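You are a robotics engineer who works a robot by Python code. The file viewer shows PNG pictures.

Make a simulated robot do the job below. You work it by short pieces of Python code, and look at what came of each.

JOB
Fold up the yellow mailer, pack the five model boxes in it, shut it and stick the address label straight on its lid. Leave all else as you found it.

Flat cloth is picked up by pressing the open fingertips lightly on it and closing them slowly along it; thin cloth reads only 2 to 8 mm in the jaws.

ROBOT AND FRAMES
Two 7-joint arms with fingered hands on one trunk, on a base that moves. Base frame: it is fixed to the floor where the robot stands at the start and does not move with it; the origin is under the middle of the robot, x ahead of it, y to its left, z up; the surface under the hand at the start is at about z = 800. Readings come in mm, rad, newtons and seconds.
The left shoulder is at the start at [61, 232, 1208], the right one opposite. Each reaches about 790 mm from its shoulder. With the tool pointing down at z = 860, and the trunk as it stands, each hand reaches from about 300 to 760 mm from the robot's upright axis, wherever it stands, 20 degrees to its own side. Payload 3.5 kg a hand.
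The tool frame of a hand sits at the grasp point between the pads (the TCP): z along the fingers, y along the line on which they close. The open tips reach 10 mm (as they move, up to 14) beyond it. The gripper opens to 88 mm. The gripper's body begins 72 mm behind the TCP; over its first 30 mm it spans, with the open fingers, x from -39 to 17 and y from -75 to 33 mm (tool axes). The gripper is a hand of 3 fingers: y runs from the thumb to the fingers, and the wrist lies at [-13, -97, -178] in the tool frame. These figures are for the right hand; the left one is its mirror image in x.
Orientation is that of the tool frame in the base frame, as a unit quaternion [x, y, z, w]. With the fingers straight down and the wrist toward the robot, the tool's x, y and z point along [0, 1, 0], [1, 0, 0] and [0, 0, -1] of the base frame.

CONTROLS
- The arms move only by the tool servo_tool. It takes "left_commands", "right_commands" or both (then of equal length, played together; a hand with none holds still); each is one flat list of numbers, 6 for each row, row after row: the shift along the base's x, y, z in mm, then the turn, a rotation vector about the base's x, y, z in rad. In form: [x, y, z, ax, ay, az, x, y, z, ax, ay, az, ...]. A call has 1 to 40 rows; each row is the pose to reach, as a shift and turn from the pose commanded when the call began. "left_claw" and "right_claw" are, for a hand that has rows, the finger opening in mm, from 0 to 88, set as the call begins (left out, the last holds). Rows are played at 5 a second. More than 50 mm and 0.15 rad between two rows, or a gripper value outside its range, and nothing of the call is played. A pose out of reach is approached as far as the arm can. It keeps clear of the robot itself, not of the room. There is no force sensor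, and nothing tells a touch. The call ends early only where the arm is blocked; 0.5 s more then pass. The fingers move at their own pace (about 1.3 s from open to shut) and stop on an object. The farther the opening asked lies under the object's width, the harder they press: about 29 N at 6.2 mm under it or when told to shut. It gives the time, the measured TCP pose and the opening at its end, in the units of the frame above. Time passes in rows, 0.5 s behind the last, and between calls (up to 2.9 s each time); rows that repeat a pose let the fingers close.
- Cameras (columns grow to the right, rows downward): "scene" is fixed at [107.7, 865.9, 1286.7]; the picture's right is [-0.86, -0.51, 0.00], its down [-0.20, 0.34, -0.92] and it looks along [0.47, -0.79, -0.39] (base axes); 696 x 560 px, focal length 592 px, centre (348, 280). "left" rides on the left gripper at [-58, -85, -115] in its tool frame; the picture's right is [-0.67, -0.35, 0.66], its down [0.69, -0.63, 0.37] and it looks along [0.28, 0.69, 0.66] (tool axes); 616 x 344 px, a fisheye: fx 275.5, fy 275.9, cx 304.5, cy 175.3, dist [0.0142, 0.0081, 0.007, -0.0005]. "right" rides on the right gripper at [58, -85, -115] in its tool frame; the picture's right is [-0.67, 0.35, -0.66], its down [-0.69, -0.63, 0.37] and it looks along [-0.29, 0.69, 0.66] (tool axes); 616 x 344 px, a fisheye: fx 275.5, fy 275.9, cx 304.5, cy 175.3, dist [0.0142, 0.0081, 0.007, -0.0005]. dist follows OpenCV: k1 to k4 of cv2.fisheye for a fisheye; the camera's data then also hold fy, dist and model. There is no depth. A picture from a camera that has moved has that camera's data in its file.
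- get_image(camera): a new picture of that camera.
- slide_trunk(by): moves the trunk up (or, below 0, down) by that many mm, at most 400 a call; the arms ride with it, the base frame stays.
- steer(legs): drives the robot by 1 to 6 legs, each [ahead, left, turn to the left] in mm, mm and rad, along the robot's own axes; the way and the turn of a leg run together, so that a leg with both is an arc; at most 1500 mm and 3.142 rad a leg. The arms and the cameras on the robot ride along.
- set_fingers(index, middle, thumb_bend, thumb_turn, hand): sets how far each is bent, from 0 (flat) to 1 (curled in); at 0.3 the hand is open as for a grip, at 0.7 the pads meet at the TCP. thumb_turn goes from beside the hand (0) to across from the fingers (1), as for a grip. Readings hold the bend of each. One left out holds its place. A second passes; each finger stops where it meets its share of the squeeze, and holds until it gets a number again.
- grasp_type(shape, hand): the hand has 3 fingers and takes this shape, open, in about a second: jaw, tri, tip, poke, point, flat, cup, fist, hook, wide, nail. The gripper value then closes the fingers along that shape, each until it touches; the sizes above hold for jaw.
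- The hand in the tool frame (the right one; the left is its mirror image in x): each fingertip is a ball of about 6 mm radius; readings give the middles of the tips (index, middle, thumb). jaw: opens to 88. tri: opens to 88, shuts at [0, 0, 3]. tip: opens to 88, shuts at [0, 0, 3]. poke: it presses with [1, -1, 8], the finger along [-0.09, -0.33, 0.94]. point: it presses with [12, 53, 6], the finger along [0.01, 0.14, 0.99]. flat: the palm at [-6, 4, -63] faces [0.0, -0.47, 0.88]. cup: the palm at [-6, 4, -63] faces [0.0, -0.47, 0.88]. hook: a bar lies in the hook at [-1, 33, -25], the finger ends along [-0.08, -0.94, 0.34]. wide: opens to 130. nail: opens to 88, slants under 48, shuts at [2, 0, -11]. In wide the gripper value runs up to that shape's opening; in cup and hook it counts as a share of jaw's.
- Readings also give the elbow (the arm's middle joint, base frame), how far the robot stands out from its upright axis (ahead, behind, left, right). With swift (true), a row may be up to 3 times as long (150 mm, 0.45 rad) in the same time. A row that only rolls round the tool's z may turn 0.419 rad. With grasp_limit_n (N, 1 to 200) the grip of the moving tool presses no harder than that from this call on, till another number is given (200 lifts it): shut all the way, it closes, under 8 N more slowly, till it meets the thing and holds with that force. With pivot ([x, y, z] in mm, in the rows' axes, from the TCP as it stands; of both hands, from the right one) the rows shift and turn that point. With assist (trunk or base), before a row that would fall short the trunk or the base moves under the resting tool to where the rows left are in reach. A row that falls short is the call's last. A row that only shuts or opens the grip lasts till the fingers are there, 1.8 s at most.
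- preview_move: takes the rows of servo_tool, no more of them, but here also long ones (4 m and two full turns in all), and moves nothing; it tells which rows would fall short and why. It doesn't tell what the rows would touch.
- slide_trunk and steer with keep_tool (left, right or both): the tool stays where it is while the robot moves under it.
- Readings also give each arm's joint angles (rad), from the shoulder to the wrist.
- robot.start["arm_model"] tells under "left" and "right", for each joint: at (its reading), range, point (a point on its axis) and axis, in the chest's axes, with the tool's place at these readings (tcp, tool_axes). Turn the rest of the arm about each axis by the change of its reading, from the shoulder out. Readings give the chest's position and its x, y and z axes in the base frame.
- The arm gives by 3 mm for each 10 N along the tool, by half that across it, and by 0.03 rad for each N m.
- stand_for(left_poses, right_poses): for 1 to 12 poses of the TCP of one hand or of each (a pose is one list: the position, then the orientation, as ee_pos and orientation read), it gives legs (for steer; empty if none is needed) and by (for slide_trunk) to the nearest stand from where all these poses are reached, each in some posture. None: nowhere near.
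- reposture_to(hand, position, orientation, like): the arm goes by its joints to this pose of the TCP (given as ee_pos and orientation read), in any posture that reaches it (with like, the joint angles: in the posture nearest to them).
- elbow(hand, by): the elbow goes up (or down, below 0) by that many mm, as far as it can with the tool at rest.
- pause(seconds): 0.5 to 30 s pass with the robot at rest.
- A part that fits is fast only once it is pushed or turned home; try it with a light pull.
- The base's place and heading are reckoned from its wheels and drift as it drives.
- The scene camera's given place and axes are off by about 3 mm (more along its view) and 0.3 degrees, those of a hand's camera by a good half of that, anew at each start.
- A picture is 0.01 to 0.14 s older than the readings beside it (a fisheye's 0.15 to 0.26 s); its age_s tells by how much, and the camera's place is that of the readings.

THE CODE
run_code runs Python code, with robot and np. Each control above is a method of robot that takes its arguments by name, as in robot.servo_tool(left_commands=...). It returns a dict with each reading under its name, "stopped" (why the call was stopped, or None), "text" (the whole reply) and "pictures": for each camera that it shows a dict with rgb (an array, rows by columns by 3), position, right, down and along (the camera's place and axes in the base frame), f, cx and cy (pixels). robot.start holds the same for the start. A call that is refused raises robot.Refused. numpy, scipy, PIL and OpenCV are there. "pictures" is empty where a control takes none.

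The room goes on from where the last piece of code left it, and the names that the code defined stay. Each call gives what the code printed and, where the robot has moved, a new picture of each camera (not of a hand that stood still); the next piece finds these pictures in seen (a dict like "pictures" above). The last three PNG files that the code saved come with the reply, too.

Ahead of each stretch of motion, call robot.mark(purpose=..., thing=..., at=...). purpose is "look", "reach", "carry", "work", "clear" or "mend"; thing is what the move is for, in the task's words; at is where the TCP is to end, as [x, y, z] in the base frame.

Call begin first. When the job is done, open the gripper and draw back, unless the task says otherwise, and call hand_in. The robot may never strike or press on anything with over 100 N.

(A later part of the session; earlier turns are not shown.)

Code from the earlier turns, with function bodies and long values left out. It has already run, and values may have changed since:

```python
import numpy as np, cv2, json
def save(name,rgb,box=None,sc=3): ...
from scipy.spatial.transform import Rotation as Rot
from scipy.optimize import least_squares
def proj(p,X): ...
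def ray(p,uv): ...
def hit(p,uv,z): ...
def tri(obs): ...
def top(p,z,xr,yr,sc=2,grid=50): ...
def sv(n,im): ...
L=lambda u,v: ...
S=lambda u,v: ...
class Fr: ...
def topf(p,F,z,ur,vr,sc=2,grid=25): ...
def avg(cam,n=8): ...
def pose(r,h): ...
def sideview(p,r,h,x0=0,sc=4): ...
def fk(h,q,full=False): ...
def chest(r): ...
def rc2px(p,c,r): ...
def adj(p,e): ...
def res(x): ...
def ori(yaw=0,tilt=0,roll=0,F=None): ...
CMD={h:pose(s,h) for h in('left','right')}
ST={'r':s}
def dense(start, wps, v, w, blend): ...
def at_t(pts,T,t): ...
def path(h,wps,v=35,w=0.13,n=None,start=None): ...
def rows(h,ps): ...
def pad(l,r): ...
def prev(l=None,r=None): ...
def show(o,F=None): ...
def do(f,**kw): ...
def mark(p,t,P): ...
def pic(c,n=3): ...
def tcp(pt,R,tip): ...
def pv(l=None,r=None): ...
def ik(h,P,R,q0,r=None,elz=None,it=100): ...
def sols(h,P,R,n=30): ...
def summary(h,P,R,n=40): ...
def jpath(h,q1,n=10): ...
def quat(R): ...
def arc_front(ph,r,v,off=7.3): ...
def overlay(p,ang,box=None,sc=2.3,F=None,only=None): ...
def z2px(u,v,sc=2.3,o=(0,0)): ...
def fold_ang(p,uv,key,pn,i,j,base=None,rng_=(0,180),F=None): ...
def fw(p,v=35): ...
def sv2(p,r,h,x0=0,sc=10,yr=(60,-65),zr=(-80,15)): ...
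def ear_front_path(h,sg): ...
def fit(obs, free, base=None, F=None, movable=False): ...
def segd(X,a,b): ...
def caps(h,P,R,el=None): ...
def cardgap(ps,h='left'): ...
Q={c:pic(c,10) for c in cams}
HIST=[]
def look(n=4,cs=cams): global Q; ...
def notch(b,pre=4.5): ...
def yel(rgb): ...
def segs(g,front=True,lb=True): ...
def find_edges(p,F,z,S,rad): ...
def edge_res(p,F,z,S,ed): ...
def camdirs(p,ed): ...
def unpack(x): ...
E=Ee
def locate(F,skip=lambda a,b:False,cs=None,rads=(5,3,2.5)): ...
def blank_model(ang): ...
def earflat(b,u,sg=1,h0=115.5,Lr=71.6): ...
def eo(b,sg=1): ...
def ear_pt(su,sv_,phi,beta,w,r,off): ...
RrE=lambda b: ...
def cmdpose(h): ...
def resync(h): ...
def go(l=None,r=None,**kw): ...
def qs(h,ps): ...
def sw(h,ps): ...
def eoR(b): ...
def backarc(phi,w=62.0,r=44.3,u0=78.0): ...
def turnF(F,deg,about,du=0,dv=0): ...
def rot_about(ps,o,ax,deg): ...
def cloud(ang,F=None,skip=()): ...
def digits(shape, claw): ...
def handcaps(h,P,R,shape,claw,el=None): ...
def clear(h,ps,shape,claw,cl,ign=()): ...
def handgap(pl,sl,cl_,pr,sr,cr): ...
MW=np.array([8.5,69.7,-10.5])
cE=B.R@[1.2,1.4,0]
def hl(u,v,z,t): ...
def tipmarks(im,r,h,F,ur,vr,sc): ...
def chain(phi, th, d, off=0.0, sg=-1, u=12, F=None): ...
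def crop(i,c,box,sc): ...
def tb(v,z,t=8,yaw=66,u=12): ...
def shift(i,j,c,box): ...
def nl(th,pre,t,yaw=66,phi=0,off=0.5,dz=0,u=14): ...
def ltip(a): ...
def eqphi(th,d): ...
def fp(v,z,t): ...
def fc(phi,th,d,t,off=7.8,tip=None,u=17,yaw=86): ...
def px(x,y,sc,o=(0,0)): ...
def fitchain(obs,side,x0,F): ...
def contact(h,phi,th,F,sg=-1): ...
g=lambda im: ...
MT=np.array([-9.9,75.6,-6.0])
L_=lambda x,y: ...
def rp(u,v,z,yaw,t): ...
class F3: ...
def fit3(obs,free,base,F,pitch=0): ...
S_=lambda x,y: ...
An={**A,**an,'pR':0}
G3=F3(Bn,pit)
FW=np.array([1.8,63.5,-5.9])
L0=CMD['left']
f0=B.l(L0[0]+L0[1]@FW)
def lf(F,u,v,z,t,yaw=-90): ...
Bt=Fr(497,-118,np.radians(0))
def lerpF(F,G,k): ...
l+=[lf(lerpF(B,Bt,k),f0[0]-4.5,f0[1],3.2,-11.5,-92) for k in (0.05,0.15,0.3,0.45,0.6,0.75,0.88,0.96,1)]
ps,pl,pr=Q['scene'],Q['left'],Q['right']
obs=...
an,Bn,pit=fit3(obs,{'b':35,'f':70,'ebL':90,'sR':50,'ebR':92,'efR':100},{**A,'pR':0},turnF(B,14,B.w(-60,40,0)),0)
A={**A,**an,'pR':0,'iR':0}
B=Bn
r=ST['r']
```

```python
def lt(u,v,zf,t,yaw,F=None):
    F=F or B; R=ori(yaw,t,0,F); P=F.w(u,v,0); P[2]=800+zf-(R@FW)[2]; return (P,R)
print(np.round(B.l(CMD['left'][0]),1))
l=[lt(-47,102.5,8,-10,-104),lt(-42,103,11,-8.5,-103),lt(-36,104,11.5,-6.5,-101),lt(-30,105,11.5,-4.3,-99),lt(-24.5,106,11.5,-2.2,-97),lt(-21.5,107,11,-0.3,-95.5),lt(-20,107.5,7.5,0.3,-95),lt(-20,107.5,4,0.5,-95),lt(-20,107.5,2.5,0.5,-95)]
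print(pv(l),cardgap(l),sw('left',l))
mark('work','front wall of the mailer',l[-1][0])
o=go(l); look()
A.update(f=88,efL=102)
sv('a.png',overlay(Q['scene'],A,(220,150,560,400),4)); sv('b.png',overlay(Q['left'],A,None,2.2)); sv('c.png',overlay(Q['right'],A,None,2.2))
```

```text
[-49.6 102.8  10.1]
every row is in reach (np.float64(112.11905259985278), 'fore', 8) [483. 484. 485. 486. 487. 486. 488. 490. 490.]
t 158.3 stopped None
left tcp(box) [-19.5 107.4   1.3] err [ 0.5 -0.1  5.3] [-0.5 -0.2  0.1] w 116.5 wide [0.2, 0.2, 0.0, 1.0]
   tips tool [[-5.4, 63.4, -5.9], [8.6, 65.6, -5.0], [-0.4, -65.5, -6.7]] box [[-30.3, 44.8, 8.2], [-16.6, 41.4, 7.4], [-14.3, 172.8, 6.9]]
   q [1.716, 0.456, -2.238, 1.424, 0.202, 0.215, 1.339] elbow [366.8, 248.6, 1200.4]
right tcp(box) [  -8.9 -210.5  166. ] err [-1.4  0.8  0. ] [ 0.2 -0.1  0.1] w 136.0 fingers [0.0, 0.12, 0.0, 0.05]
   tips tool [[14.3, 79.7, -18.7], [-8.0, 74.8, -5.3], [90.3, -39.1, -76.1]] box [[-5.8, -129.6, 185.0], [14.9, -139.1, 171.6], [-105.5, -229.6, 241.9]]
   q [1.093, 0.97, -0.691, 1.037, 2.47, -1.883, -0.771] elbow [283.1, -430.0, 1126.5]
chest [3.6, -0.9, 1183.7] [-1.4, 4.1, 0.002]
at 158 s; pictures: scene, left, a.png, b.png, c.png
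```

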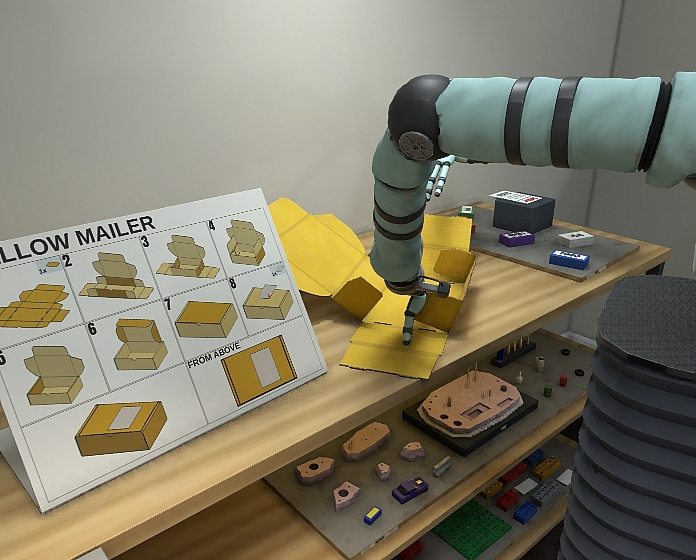

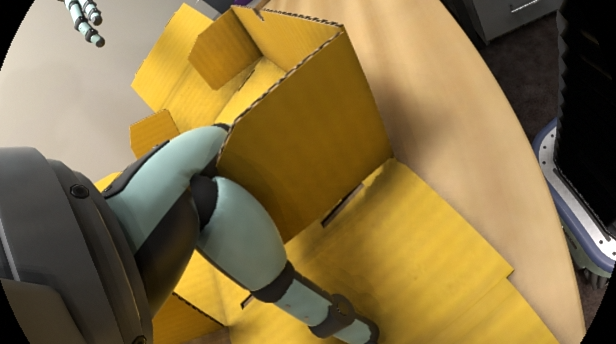

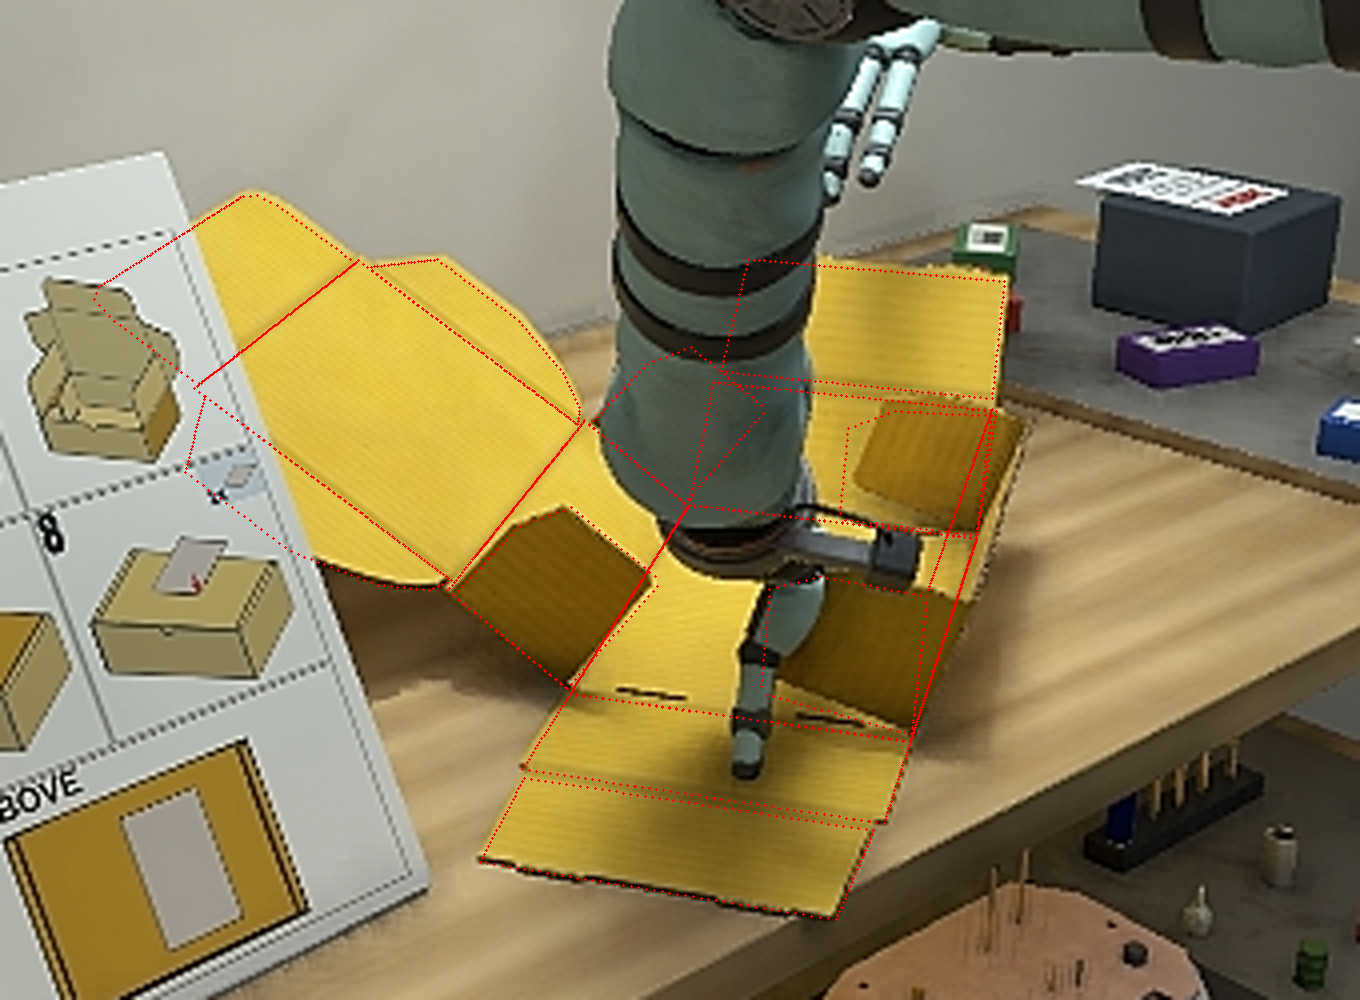

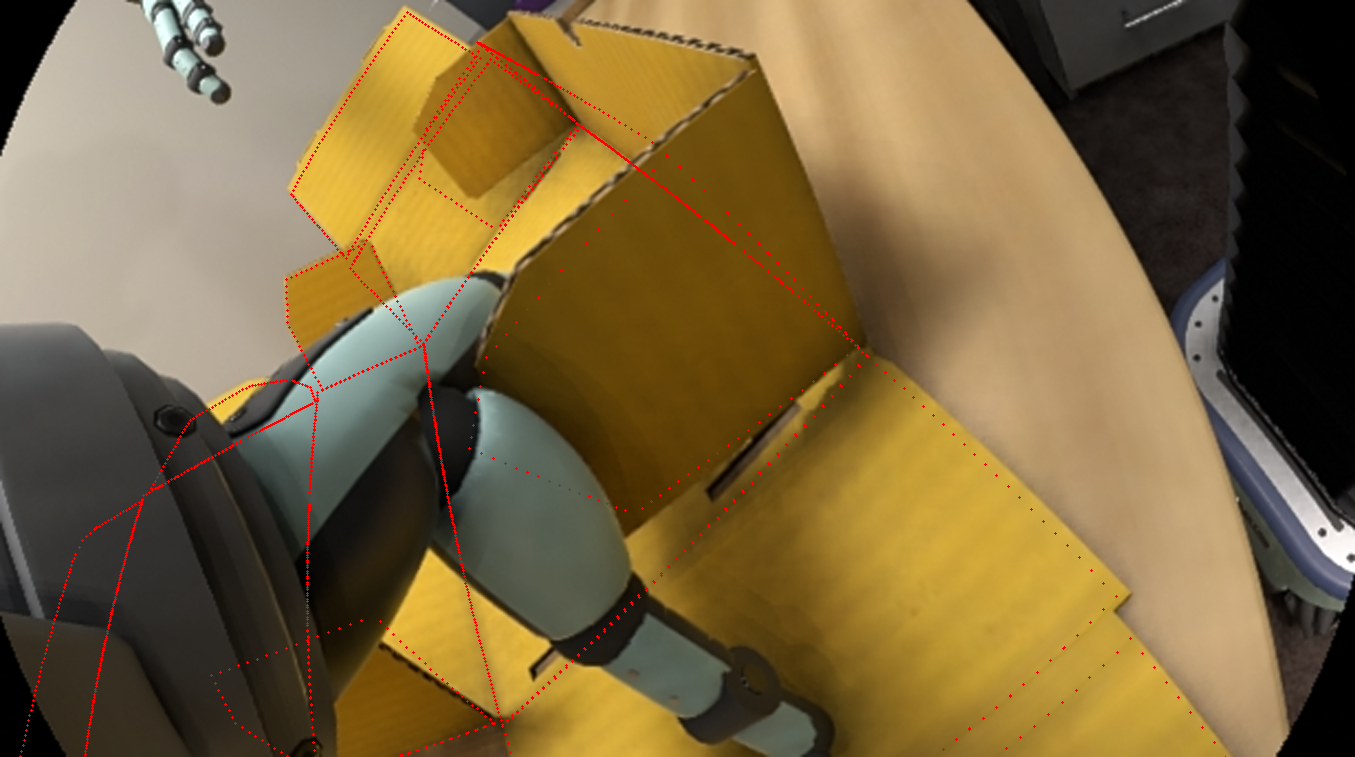

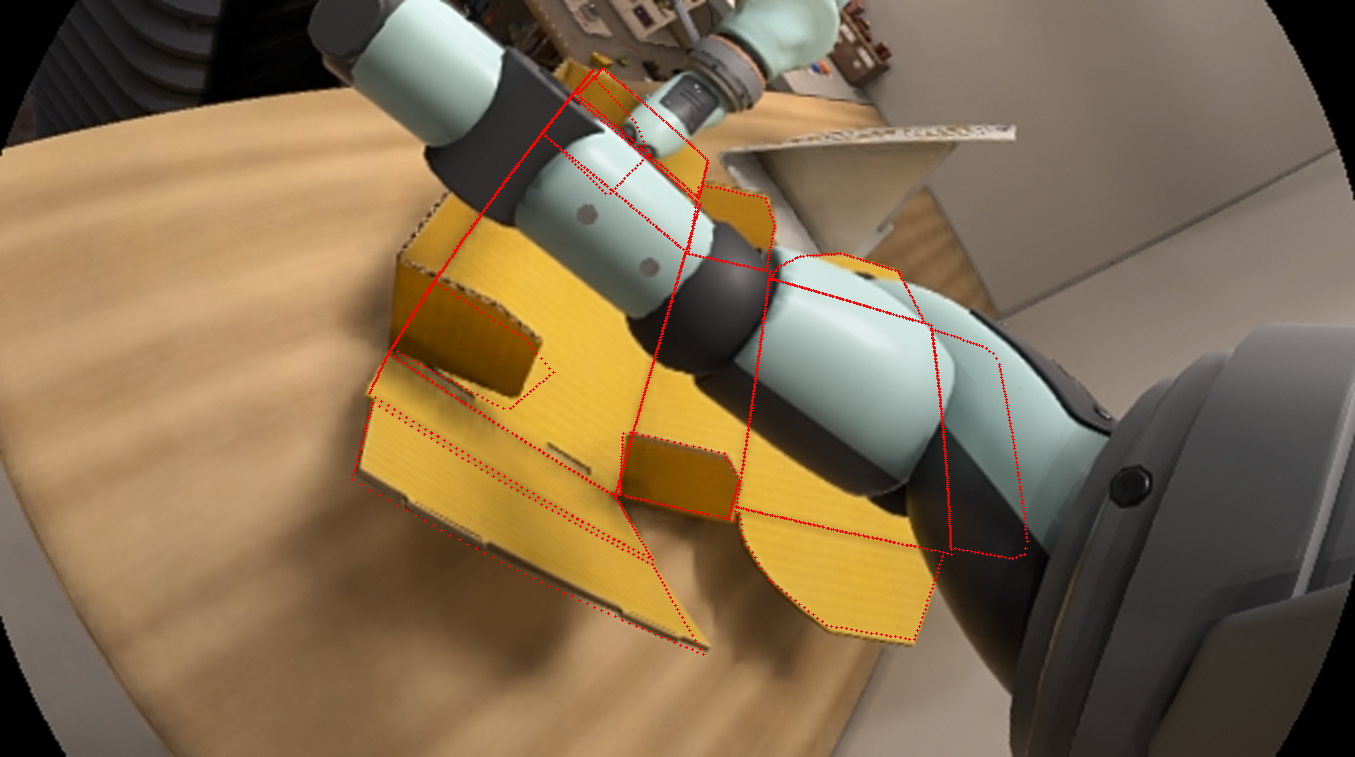

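```python
ps,pl,pr=Q['scene'],Q['left'],Q['right']
obs=[(pl,L_(1131,594),'sL',1),(pl,L_(868,350),'base',1),(pl,L_(578,125),'base',0),(pl,L_(503,720),'base',2),(pl,L_(755,58),'f',2),(pl,L_(512,15),'f',1),(pl,L_(513,275),'efL',4),(ps,S_(1028,422),'f',1),(ps,S_(968,600),'f',2),(ps,S_(570,686),'base',2),(ps,S_(910,735),'base',1)]
an,Bn,pit=fit3(obs,{'f':75,'efL':100},A,B,0)
A.update(an); m=blank_model(A); P,R=pose(ST['r'],'left')
print('ear in tool',np.round((Bn.w(m['efL'])-P)@R,1)); print(np.round(m['efL'],1))
p=dict(pl); p['rgb']=g(p['rgb'])
sv('a.png',np.hstack([overlay(p,A,(130,80,330,300),4,Bn,only=['efL']),overlay(p,A,(130,80,330,300),4,Bn,only=['none'])]))
# side view of the left hand from the right camera, earlier
for i in (29,):
    r_,raw=HIST[i]; sv('b.png',sideview(adj(raw['right'],E['right']),r_,'left',0,4))
```

```text
{'f': 72.8, 'efL': 89.0} [-1.5  0.6  0.   0.1] res [-2.6 -0.1  2.   1.   2.  -0.4  0.8  2.2 -1.4 -0.6 -2.2 -0.8  0.9 -0.4
  0.8 -0.7  1.8  0.5  0.5  2.2  0.8  1.7]
ear in tool [[-60.2  -3.9  -2.4]
 [  5.  -10.4 -22.5]
 [  6.9 -10.5 -26.7]
 [ -7.1  -8.5 -72.6]
 [-32.5  -5.9 -77.4]
 [-79.5  -1.2 -66. ]]
[[-77.7 115.5   3.4]
 [-12.3 116.7  23.7]
 [-10.5 116.7  27.9]
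 [-24.7 116.7  73.7]
 [-50.2 116.3  78.4]
 [-97.4 115.5  66.9]]
at 158 s; pictures: a.png, b.png
```

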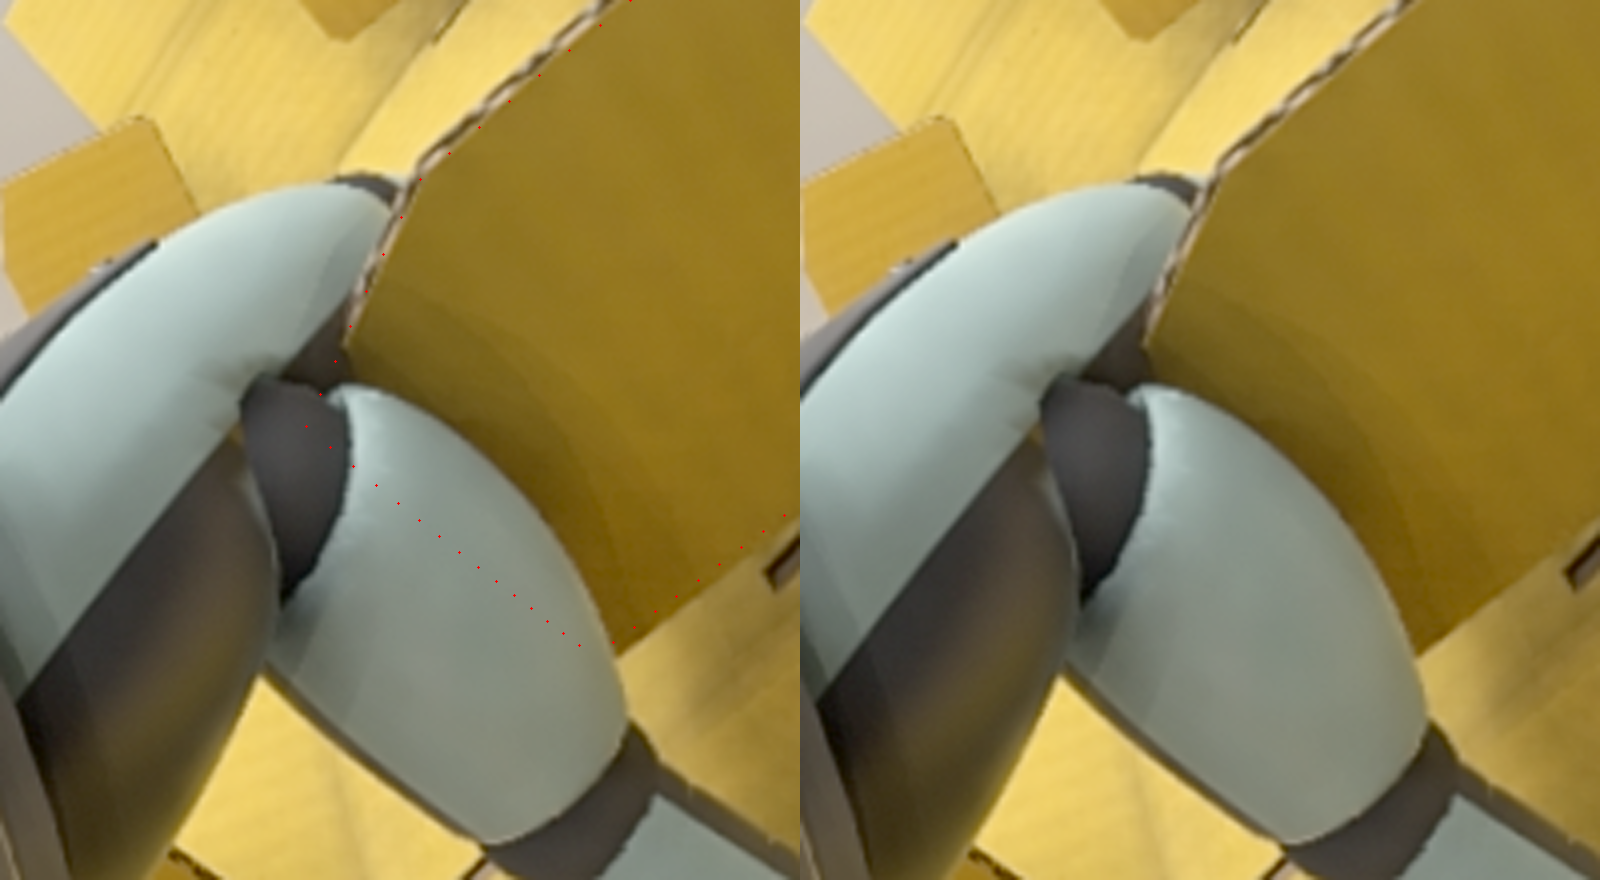

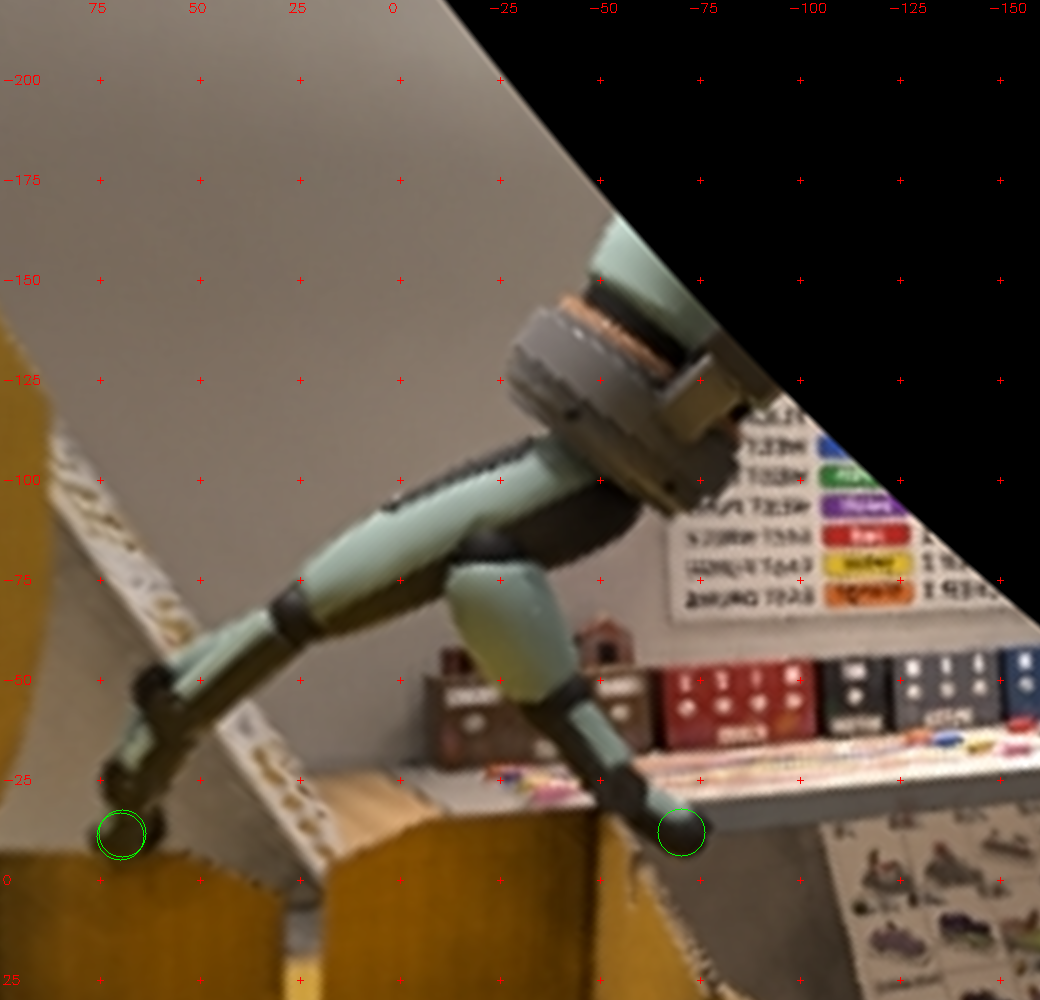

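```python
B=Bn
mark('reach','right back ear of the mailer',CMD['right'][0])
o=do('grasp_type',shape='wide',hand='right')
L0=CMD['left']; c0=L0[0].copy(); c0[2]=800
l=[rot_about(L0,c0,[0,0,1],-a) for a in (0.7,2.5,5.5,9,12.5,16,18.8,20.5,21)]
Bt=turnF(B,-20,c0); print(Bt.o,np.degrees(Bt.a))
JP=np.array([-1,0,2.5])
def bk(phi,roll,w=58,r=35,v=-115.5,F=None,up=0):
    F=F or B; f=np.radians(phi); R=ori(88,0,roll,F); P,R=tcp(F.w(77+r*np.cos(f)-w*np.sin(f),v,1+r*np.sin(f)+w*np.cos(f)),R,JP); return (P-R[:,2]*up,R)
pre=bk(36,-12,F=Bt,up=42)
rr=path('right',[(CMD['right'][0]+[-10,10,3],CMD['right'][1]),pre],v=16,n=11)
print(pv(l,rr),sw('right',rr+[bk(36,-12,F=Bt)]),clear('right',rr[-4:],'jaw',60,cloud(A,Bt)))
```

```text
t 159.2 stopped None
left tcp(box) [-18.  105.4   1.3] err [ 0.7 -1.1  5.3] [-0.8 -0.3  0.1] w 115.3 wide [0.2, 0.2, 0.0, 1.0]
   tips tool [[-5.4, 63.4, -5.9], [9.9, 64.9, -5.7], [-0.4, -65.5, -6.7]] box [[-28.8, 42.9, 8.6], [-13.7, 40.1, 8.5], [-12.8, 170.9, 6.5]]
   q [1.71, 0.463, -2.229, 1.428, 0.201, 0.213, 1.333] elbow [363.6, 250.3, 1199.3]
right tcp(box) [  -7.7 -211.2  166.2] err [-1.6  1.1  0.2] [ 0.2 -0.1  0.1] w 129.9 wide [0.13, 0.15, 0.0, 0.97]
   tips tool [[5.8, 69.5, -13.2], [-9.8, 70.9, -11.5], [8.3, -72.5, -12.7]] box [[1.5, -142.1, 179.7], [17.0, -144.1, 178.0], [-31.4, -280.3, 178.6]]
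   q [1.093, 0.969, -0.691, 1.035, 2.47, -1.885, -0.771] elbow [283.1, -430.0, 1126.5]
chest [3.2, -0.5, 1183.7] [-1.4, 4.1, 0.002]
[ 480.1306738  -109.18057179  800.        ] -6.7129949939000335
every row is in reach [540. 531. 522. 513. 504. 496. 487. 479. 470. 463. 455. 474.] [(34, 'md1', 'ebR'), (32, 'md1', 'ebR'), (33, 'md1', 'ebR'), (35, 'th1', 'ebR')]
at 159 s; pictures: scene, right
```

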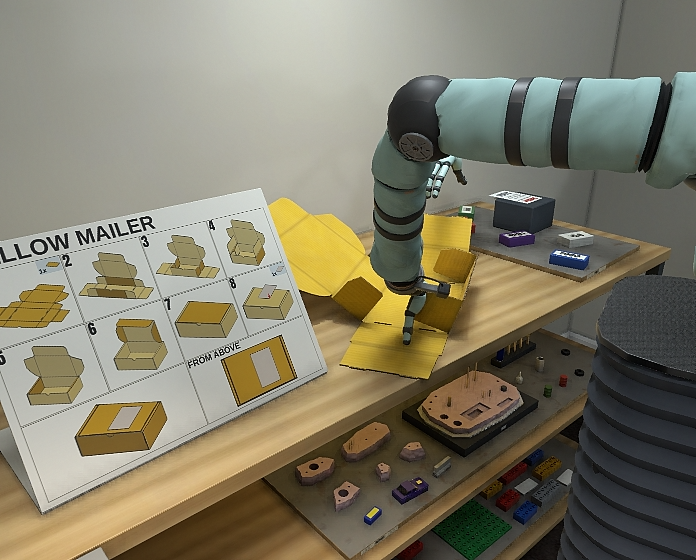

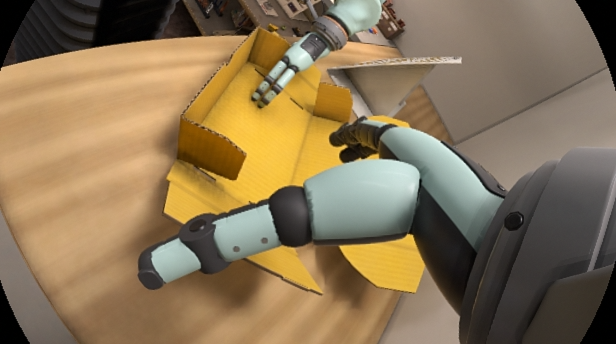

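```python
import inspect
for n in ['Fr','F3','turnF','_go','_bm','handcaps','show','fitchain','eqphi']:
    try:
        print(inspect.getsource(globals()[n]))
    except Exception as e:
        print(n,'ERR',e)
print(A, B.o, np.degrees(B.a), JP, MW, MT, FW, cE)
look()
save('s.png',Q['scene']['rgb'],sc=2)
save('l.png',Q['left']['rgb'],sc=2)
save('r.png',Q['right']['rgb'],sc=2)
```

```text
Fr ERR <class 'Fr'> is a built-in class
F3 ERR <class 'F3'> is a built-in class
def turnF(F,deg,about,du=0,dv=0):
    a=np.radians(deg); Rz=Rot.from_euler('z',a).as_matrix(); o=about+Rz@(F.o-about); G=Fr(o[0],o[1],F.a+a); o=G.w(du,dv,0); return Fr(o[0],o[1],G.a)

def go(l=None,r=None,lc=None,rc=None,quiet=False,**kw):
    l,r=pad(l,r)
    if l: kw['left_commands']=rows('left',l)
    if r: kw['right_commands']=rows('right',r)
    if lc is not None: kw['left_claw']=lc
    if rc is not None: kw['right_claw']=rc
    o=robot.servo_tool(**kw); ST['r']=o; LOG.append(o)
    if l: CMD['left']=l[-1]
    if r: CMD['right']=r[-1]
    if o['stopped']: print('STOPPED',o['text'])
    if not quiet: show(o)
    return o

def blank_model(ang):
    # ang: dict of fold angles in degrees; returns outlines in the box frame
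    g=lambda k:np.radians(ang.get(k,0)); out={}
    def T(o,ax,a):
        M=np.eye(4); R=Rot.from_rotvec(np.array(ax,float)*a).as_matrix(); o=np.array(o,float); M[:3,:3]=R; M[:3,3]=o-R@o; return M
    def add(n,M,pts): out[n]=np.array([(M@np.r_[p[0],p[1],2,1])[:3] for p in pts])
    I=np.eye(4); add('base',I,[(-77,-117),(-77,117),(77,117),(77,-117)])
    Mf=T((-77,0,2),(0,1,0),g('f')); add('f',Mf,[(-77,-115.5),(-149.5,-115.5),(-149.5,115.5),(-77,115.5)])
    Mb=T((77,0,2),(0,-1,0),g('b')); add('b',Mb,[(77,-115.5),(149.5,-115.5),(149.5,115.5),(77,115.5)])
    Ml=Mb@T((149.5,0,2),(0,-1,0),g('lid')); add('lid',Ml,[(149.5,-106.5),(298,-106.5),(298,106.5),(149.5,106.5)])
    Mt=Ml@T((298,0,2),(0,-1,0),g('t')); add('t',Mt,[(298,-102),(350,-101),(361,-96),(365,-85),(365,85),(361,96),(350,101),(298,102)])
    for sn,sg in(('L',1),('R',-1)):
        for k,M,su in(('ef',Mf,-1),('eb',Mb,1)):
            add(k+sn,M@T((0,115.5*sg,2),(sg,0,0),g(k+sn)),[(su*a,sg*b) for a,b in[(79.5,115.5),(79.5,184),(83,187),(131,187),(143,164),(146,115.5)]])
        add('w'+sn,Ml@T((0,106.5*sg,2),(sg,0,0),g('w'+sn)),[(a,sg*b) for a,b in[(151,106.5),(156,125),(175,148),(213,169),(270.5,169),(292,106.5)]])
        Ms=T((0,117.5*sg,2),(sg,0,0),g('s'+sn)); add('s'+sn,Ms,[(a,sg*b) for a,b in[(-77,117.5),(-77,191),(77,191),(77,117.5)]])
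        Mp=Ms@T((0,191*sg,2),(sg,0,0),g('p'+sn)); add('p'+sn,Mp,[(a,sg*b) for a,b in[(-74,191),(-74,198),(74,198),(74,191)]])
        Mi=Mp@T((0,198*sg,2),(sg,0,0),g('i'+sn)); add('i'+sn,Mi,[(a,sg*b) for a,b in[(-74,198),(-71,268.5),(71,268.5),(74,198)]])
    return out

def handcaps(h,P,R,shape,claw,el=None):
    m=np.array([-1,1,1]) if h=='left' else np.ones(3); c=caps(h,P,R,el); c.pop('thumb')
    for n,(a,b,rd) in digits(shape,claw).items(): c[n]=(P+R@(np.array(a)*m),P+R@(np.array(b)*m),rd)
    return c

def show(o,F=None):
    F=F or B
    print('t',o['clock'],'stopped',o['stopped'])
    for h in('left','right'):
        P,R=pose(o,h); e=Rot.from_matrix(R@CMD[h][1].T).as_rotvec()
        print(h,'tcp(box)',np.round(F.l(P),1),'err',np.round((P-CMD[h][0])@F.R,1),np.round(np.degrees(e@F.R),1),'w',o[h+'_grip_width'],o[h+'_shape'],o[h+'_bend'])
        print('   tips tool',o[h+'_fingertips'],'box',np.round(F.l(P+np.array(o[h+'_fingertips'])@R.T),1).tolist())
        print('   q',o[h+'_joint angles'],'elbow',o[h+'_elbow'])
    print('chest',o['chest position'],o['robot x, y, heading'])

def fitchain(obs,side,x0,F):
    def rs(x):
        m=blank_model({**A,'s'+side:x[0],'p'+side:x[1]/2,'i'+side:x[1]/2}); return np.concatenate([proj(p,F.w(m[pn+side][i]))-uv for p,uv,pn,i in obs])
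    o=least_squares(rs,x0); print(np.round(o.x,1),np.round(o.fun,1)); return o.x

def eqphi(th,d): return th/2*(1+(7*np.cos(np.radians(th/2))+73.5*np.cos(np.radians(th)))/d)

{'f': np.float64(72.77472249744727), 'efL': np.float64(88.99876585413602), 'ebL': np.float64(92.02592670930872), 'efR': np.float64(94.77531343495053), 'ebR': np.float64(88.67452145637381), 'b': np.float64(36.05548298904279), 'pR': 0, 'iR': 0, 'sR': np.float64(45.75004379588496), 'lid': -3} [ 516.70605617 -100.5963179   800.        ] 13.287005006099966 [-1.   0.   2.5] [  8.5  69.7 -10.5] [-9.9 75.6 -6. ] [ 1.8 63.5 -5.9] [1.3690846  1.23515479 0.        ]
at 159 s; pictures: s.png, l.png, r.png
```

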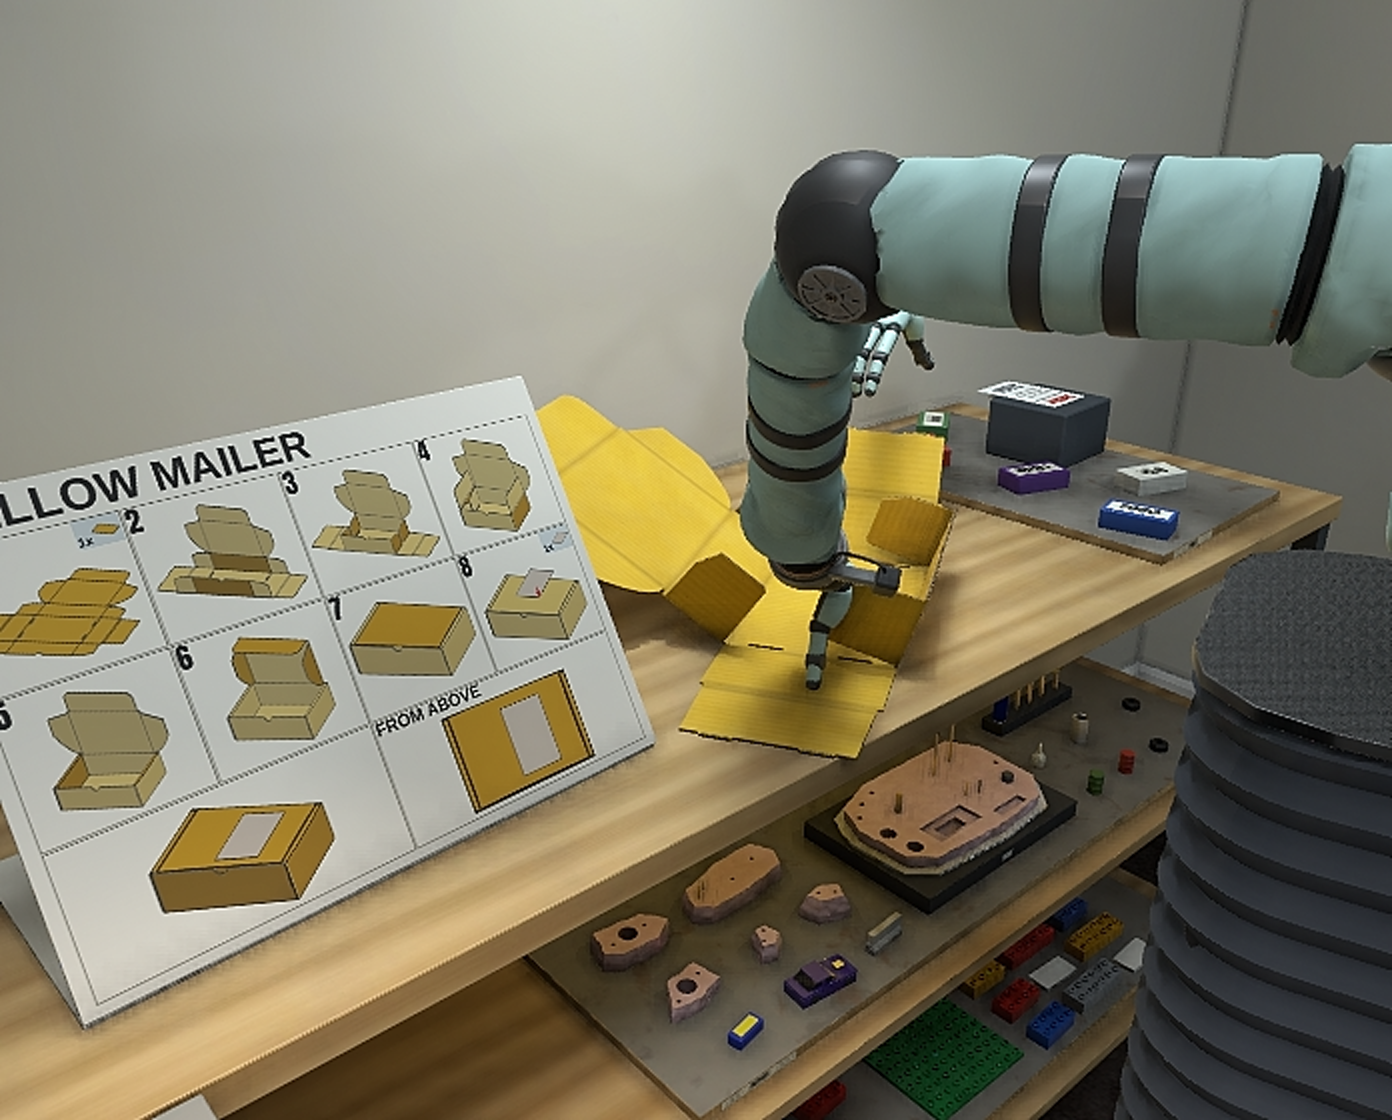

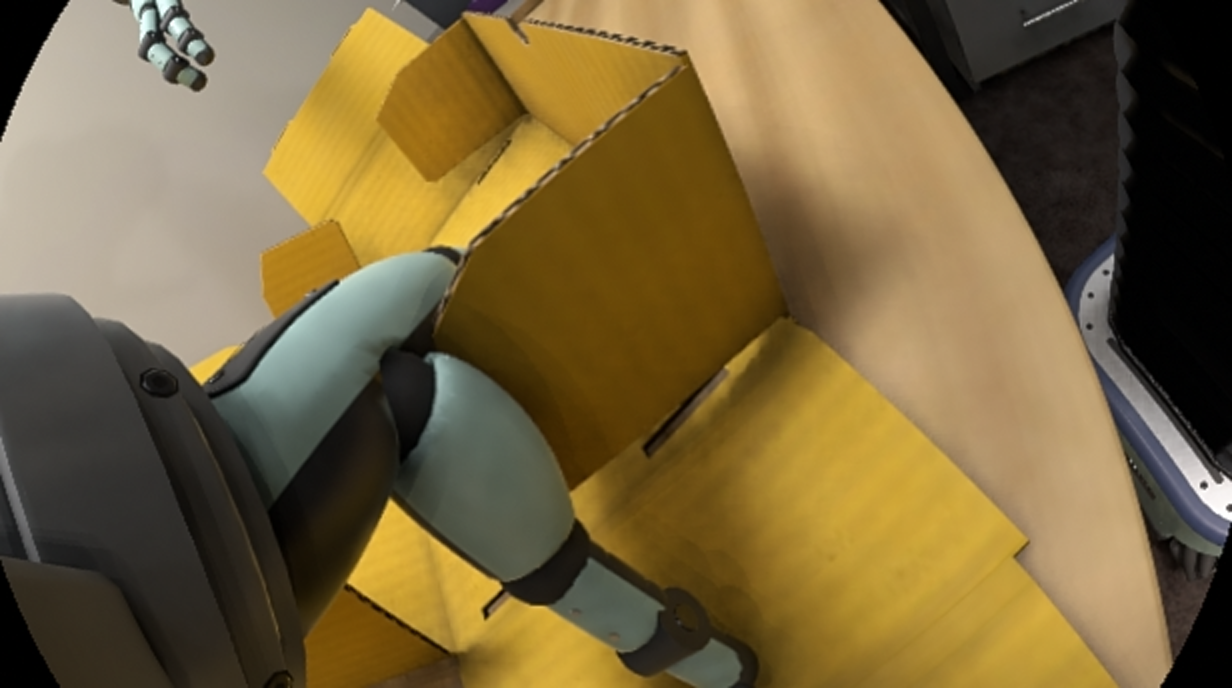

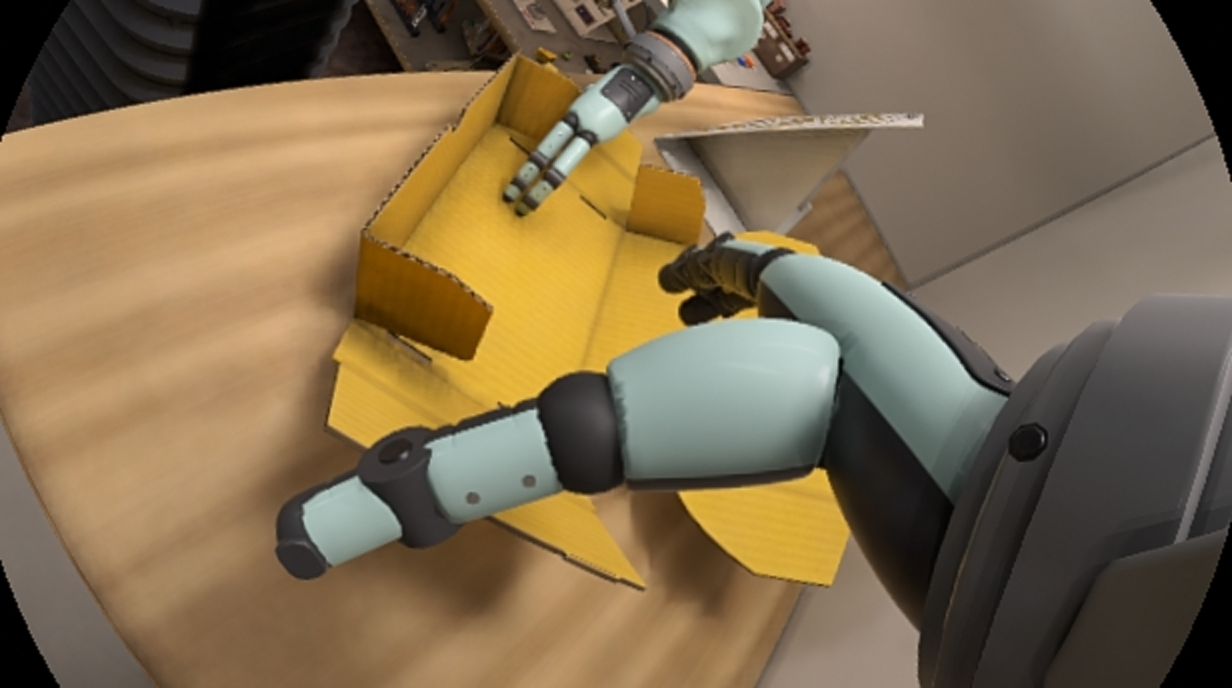

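```python
show(ST['r'])
l_keep,rr_keep=l,rr
print(len(l),len(rr))
GW=np.array([1.7,69.7,-10.5])
for yaw in (13,25,32,37,45):
    ps=tcp(Bt.w(32,115.5,75),ori(yaw,2,0,Bt),GW)
    th=Bt.l(ps[0]+ps[1]@np.array([0,-70,-11]))
    print(yaw,np.round(th,1),sw('left',*ps) if False else '', pv(l=[ps]))
```

```text
t 159.2 stopped None
left tcp(box) [-18.  105.4   1.3] err [ 0.7 -1.1  5.3] [-0.8 -0.3  0.1] w 115.3 wide [0.2, 0.2, 0.0, 1.0]
   tips tool [[-5.4, 63.4, -5.9], [9.9, 64.9, -5.7], [-0.4, -65.5, -6.7]] box [[-28.8, 42.9, 8.6], [-13.7, 40.1, 8.5], [-12.8, 170.9, 6.5]]
   q [1.71, 0.463, -2.229, 1.428, 0.201, 0.213, 1.333] elbow [363.6, 250.3, 1199.3]
right tcp(box) [  -7.7 -211.2  166.2] err [-1.6  1.1  0.2] [ 0.2 -0.1  0.1] w 129.9 wide [0.13, 0.15, 0.0, 0.97]
   tips tool [[5.8, 69.5, -13.2], [-9.8, 70.9, -11.5], [8.3, -72.5, -12.7]] box [[1.5, -142.1, 179.7], [17.0, -144.1, 178.0], [-31.4, -280.3, 178.6]]
   q [1.093, 0.969, -0.691, 1.035, 2.47, -1.885, -0.771] elbow [283.1, -430.0, 1126.5]
chest [3.2, -0.5, 1183.7] [-1.4, 4.1, 0.002]
9 11
13 [-103.7   82.4   70.6]  every row is in reach
25 [-93.8  54.9  70.6]  every row is in reach
32 [-85.5  40.1  70.6]  every row is in reach
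37 [-78.5  30.1  70.6]  every row is in reach
45 [-65.5  15.6  70.6]  every row is in reach
at 159 s; pictures: scene
```

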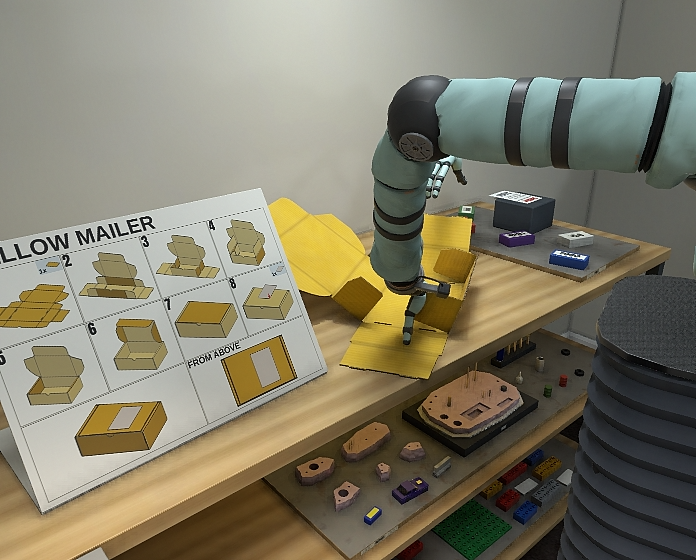

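```python
print(np.round(Bt.l(l[-1][0]),1),np.round(Bt.l(rr[-1][0]),1),np.round(Bt.l(pre[0]),1), cardgap(l))
print(pv(l,rr))
mark('reach','right back ear of the yellow mailer',rr[-1][0])
o=go(l,rr,rc=50)
Bold=B; B=Bt
look()
sv('s.png',overlay(Q['scene'],A,(250,170,520,400),4))
sv('r.png',overlay(Q['right'],A,None,2.3))
sv('l.png',overlay(Q['left'],A,None,2.3))
```

```text
[-18.6 106.6  -4. ] [  61.  -115.1  111.8] [  61.  -115.1  111.8] (np.float64(89.45666064813634), 'fore', 8)
every row is in reach
t 162.1 stopped None
left tcp(box) [-17.1 103.4   0.9] err [ 1.5 -3.2  4.9] [-1.1  0.3  0.7] w 118.0 wide [0.2, 0.2, 0.0, 1.0]
   tips tool [[-5.4, 63.4, -5.9], [8.9, 64.4, -6.0], [1.7, -65.9, -10.3]] box [[-49.1, 48.6, 8.5], [-36.6, 41.6, 8.7], [12.7, 162.5, 9.4]]
   q [1.695, 0.384, -2.257, 1.215, -0.017, 0.63, 1.093] elbow [367.5, 233.3, 1188.1]
right tcp(box) [ -20.9 -129.3  111.7] err [-1.2 -0.3 -0.1] [ 0.2 -0.  -0.1] w 48.8 wide [0.48, 0.47, 0.5, 1.0]
   tips tool [[5.1, 31.6, 3.3], [-9.7, 31.6, 3.1], [0.4, -31.3, 1.9]] box [[-12.9, -98.4, 107.5], [0.4, -103.8, 110.8], [-32.7, -158.3, 109.6]]
   q [0.789, 1.004, -0.62, 1.614, 1.934, -1.299, -0.616] elbow [234.0, -457.6, 1072.8]
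chest [3.9, -1.4, 1183.6] [-1.4, 4.1, 0.002]
at 162 s; pictures: scene, right, left, s.png, r.png, l.png
```

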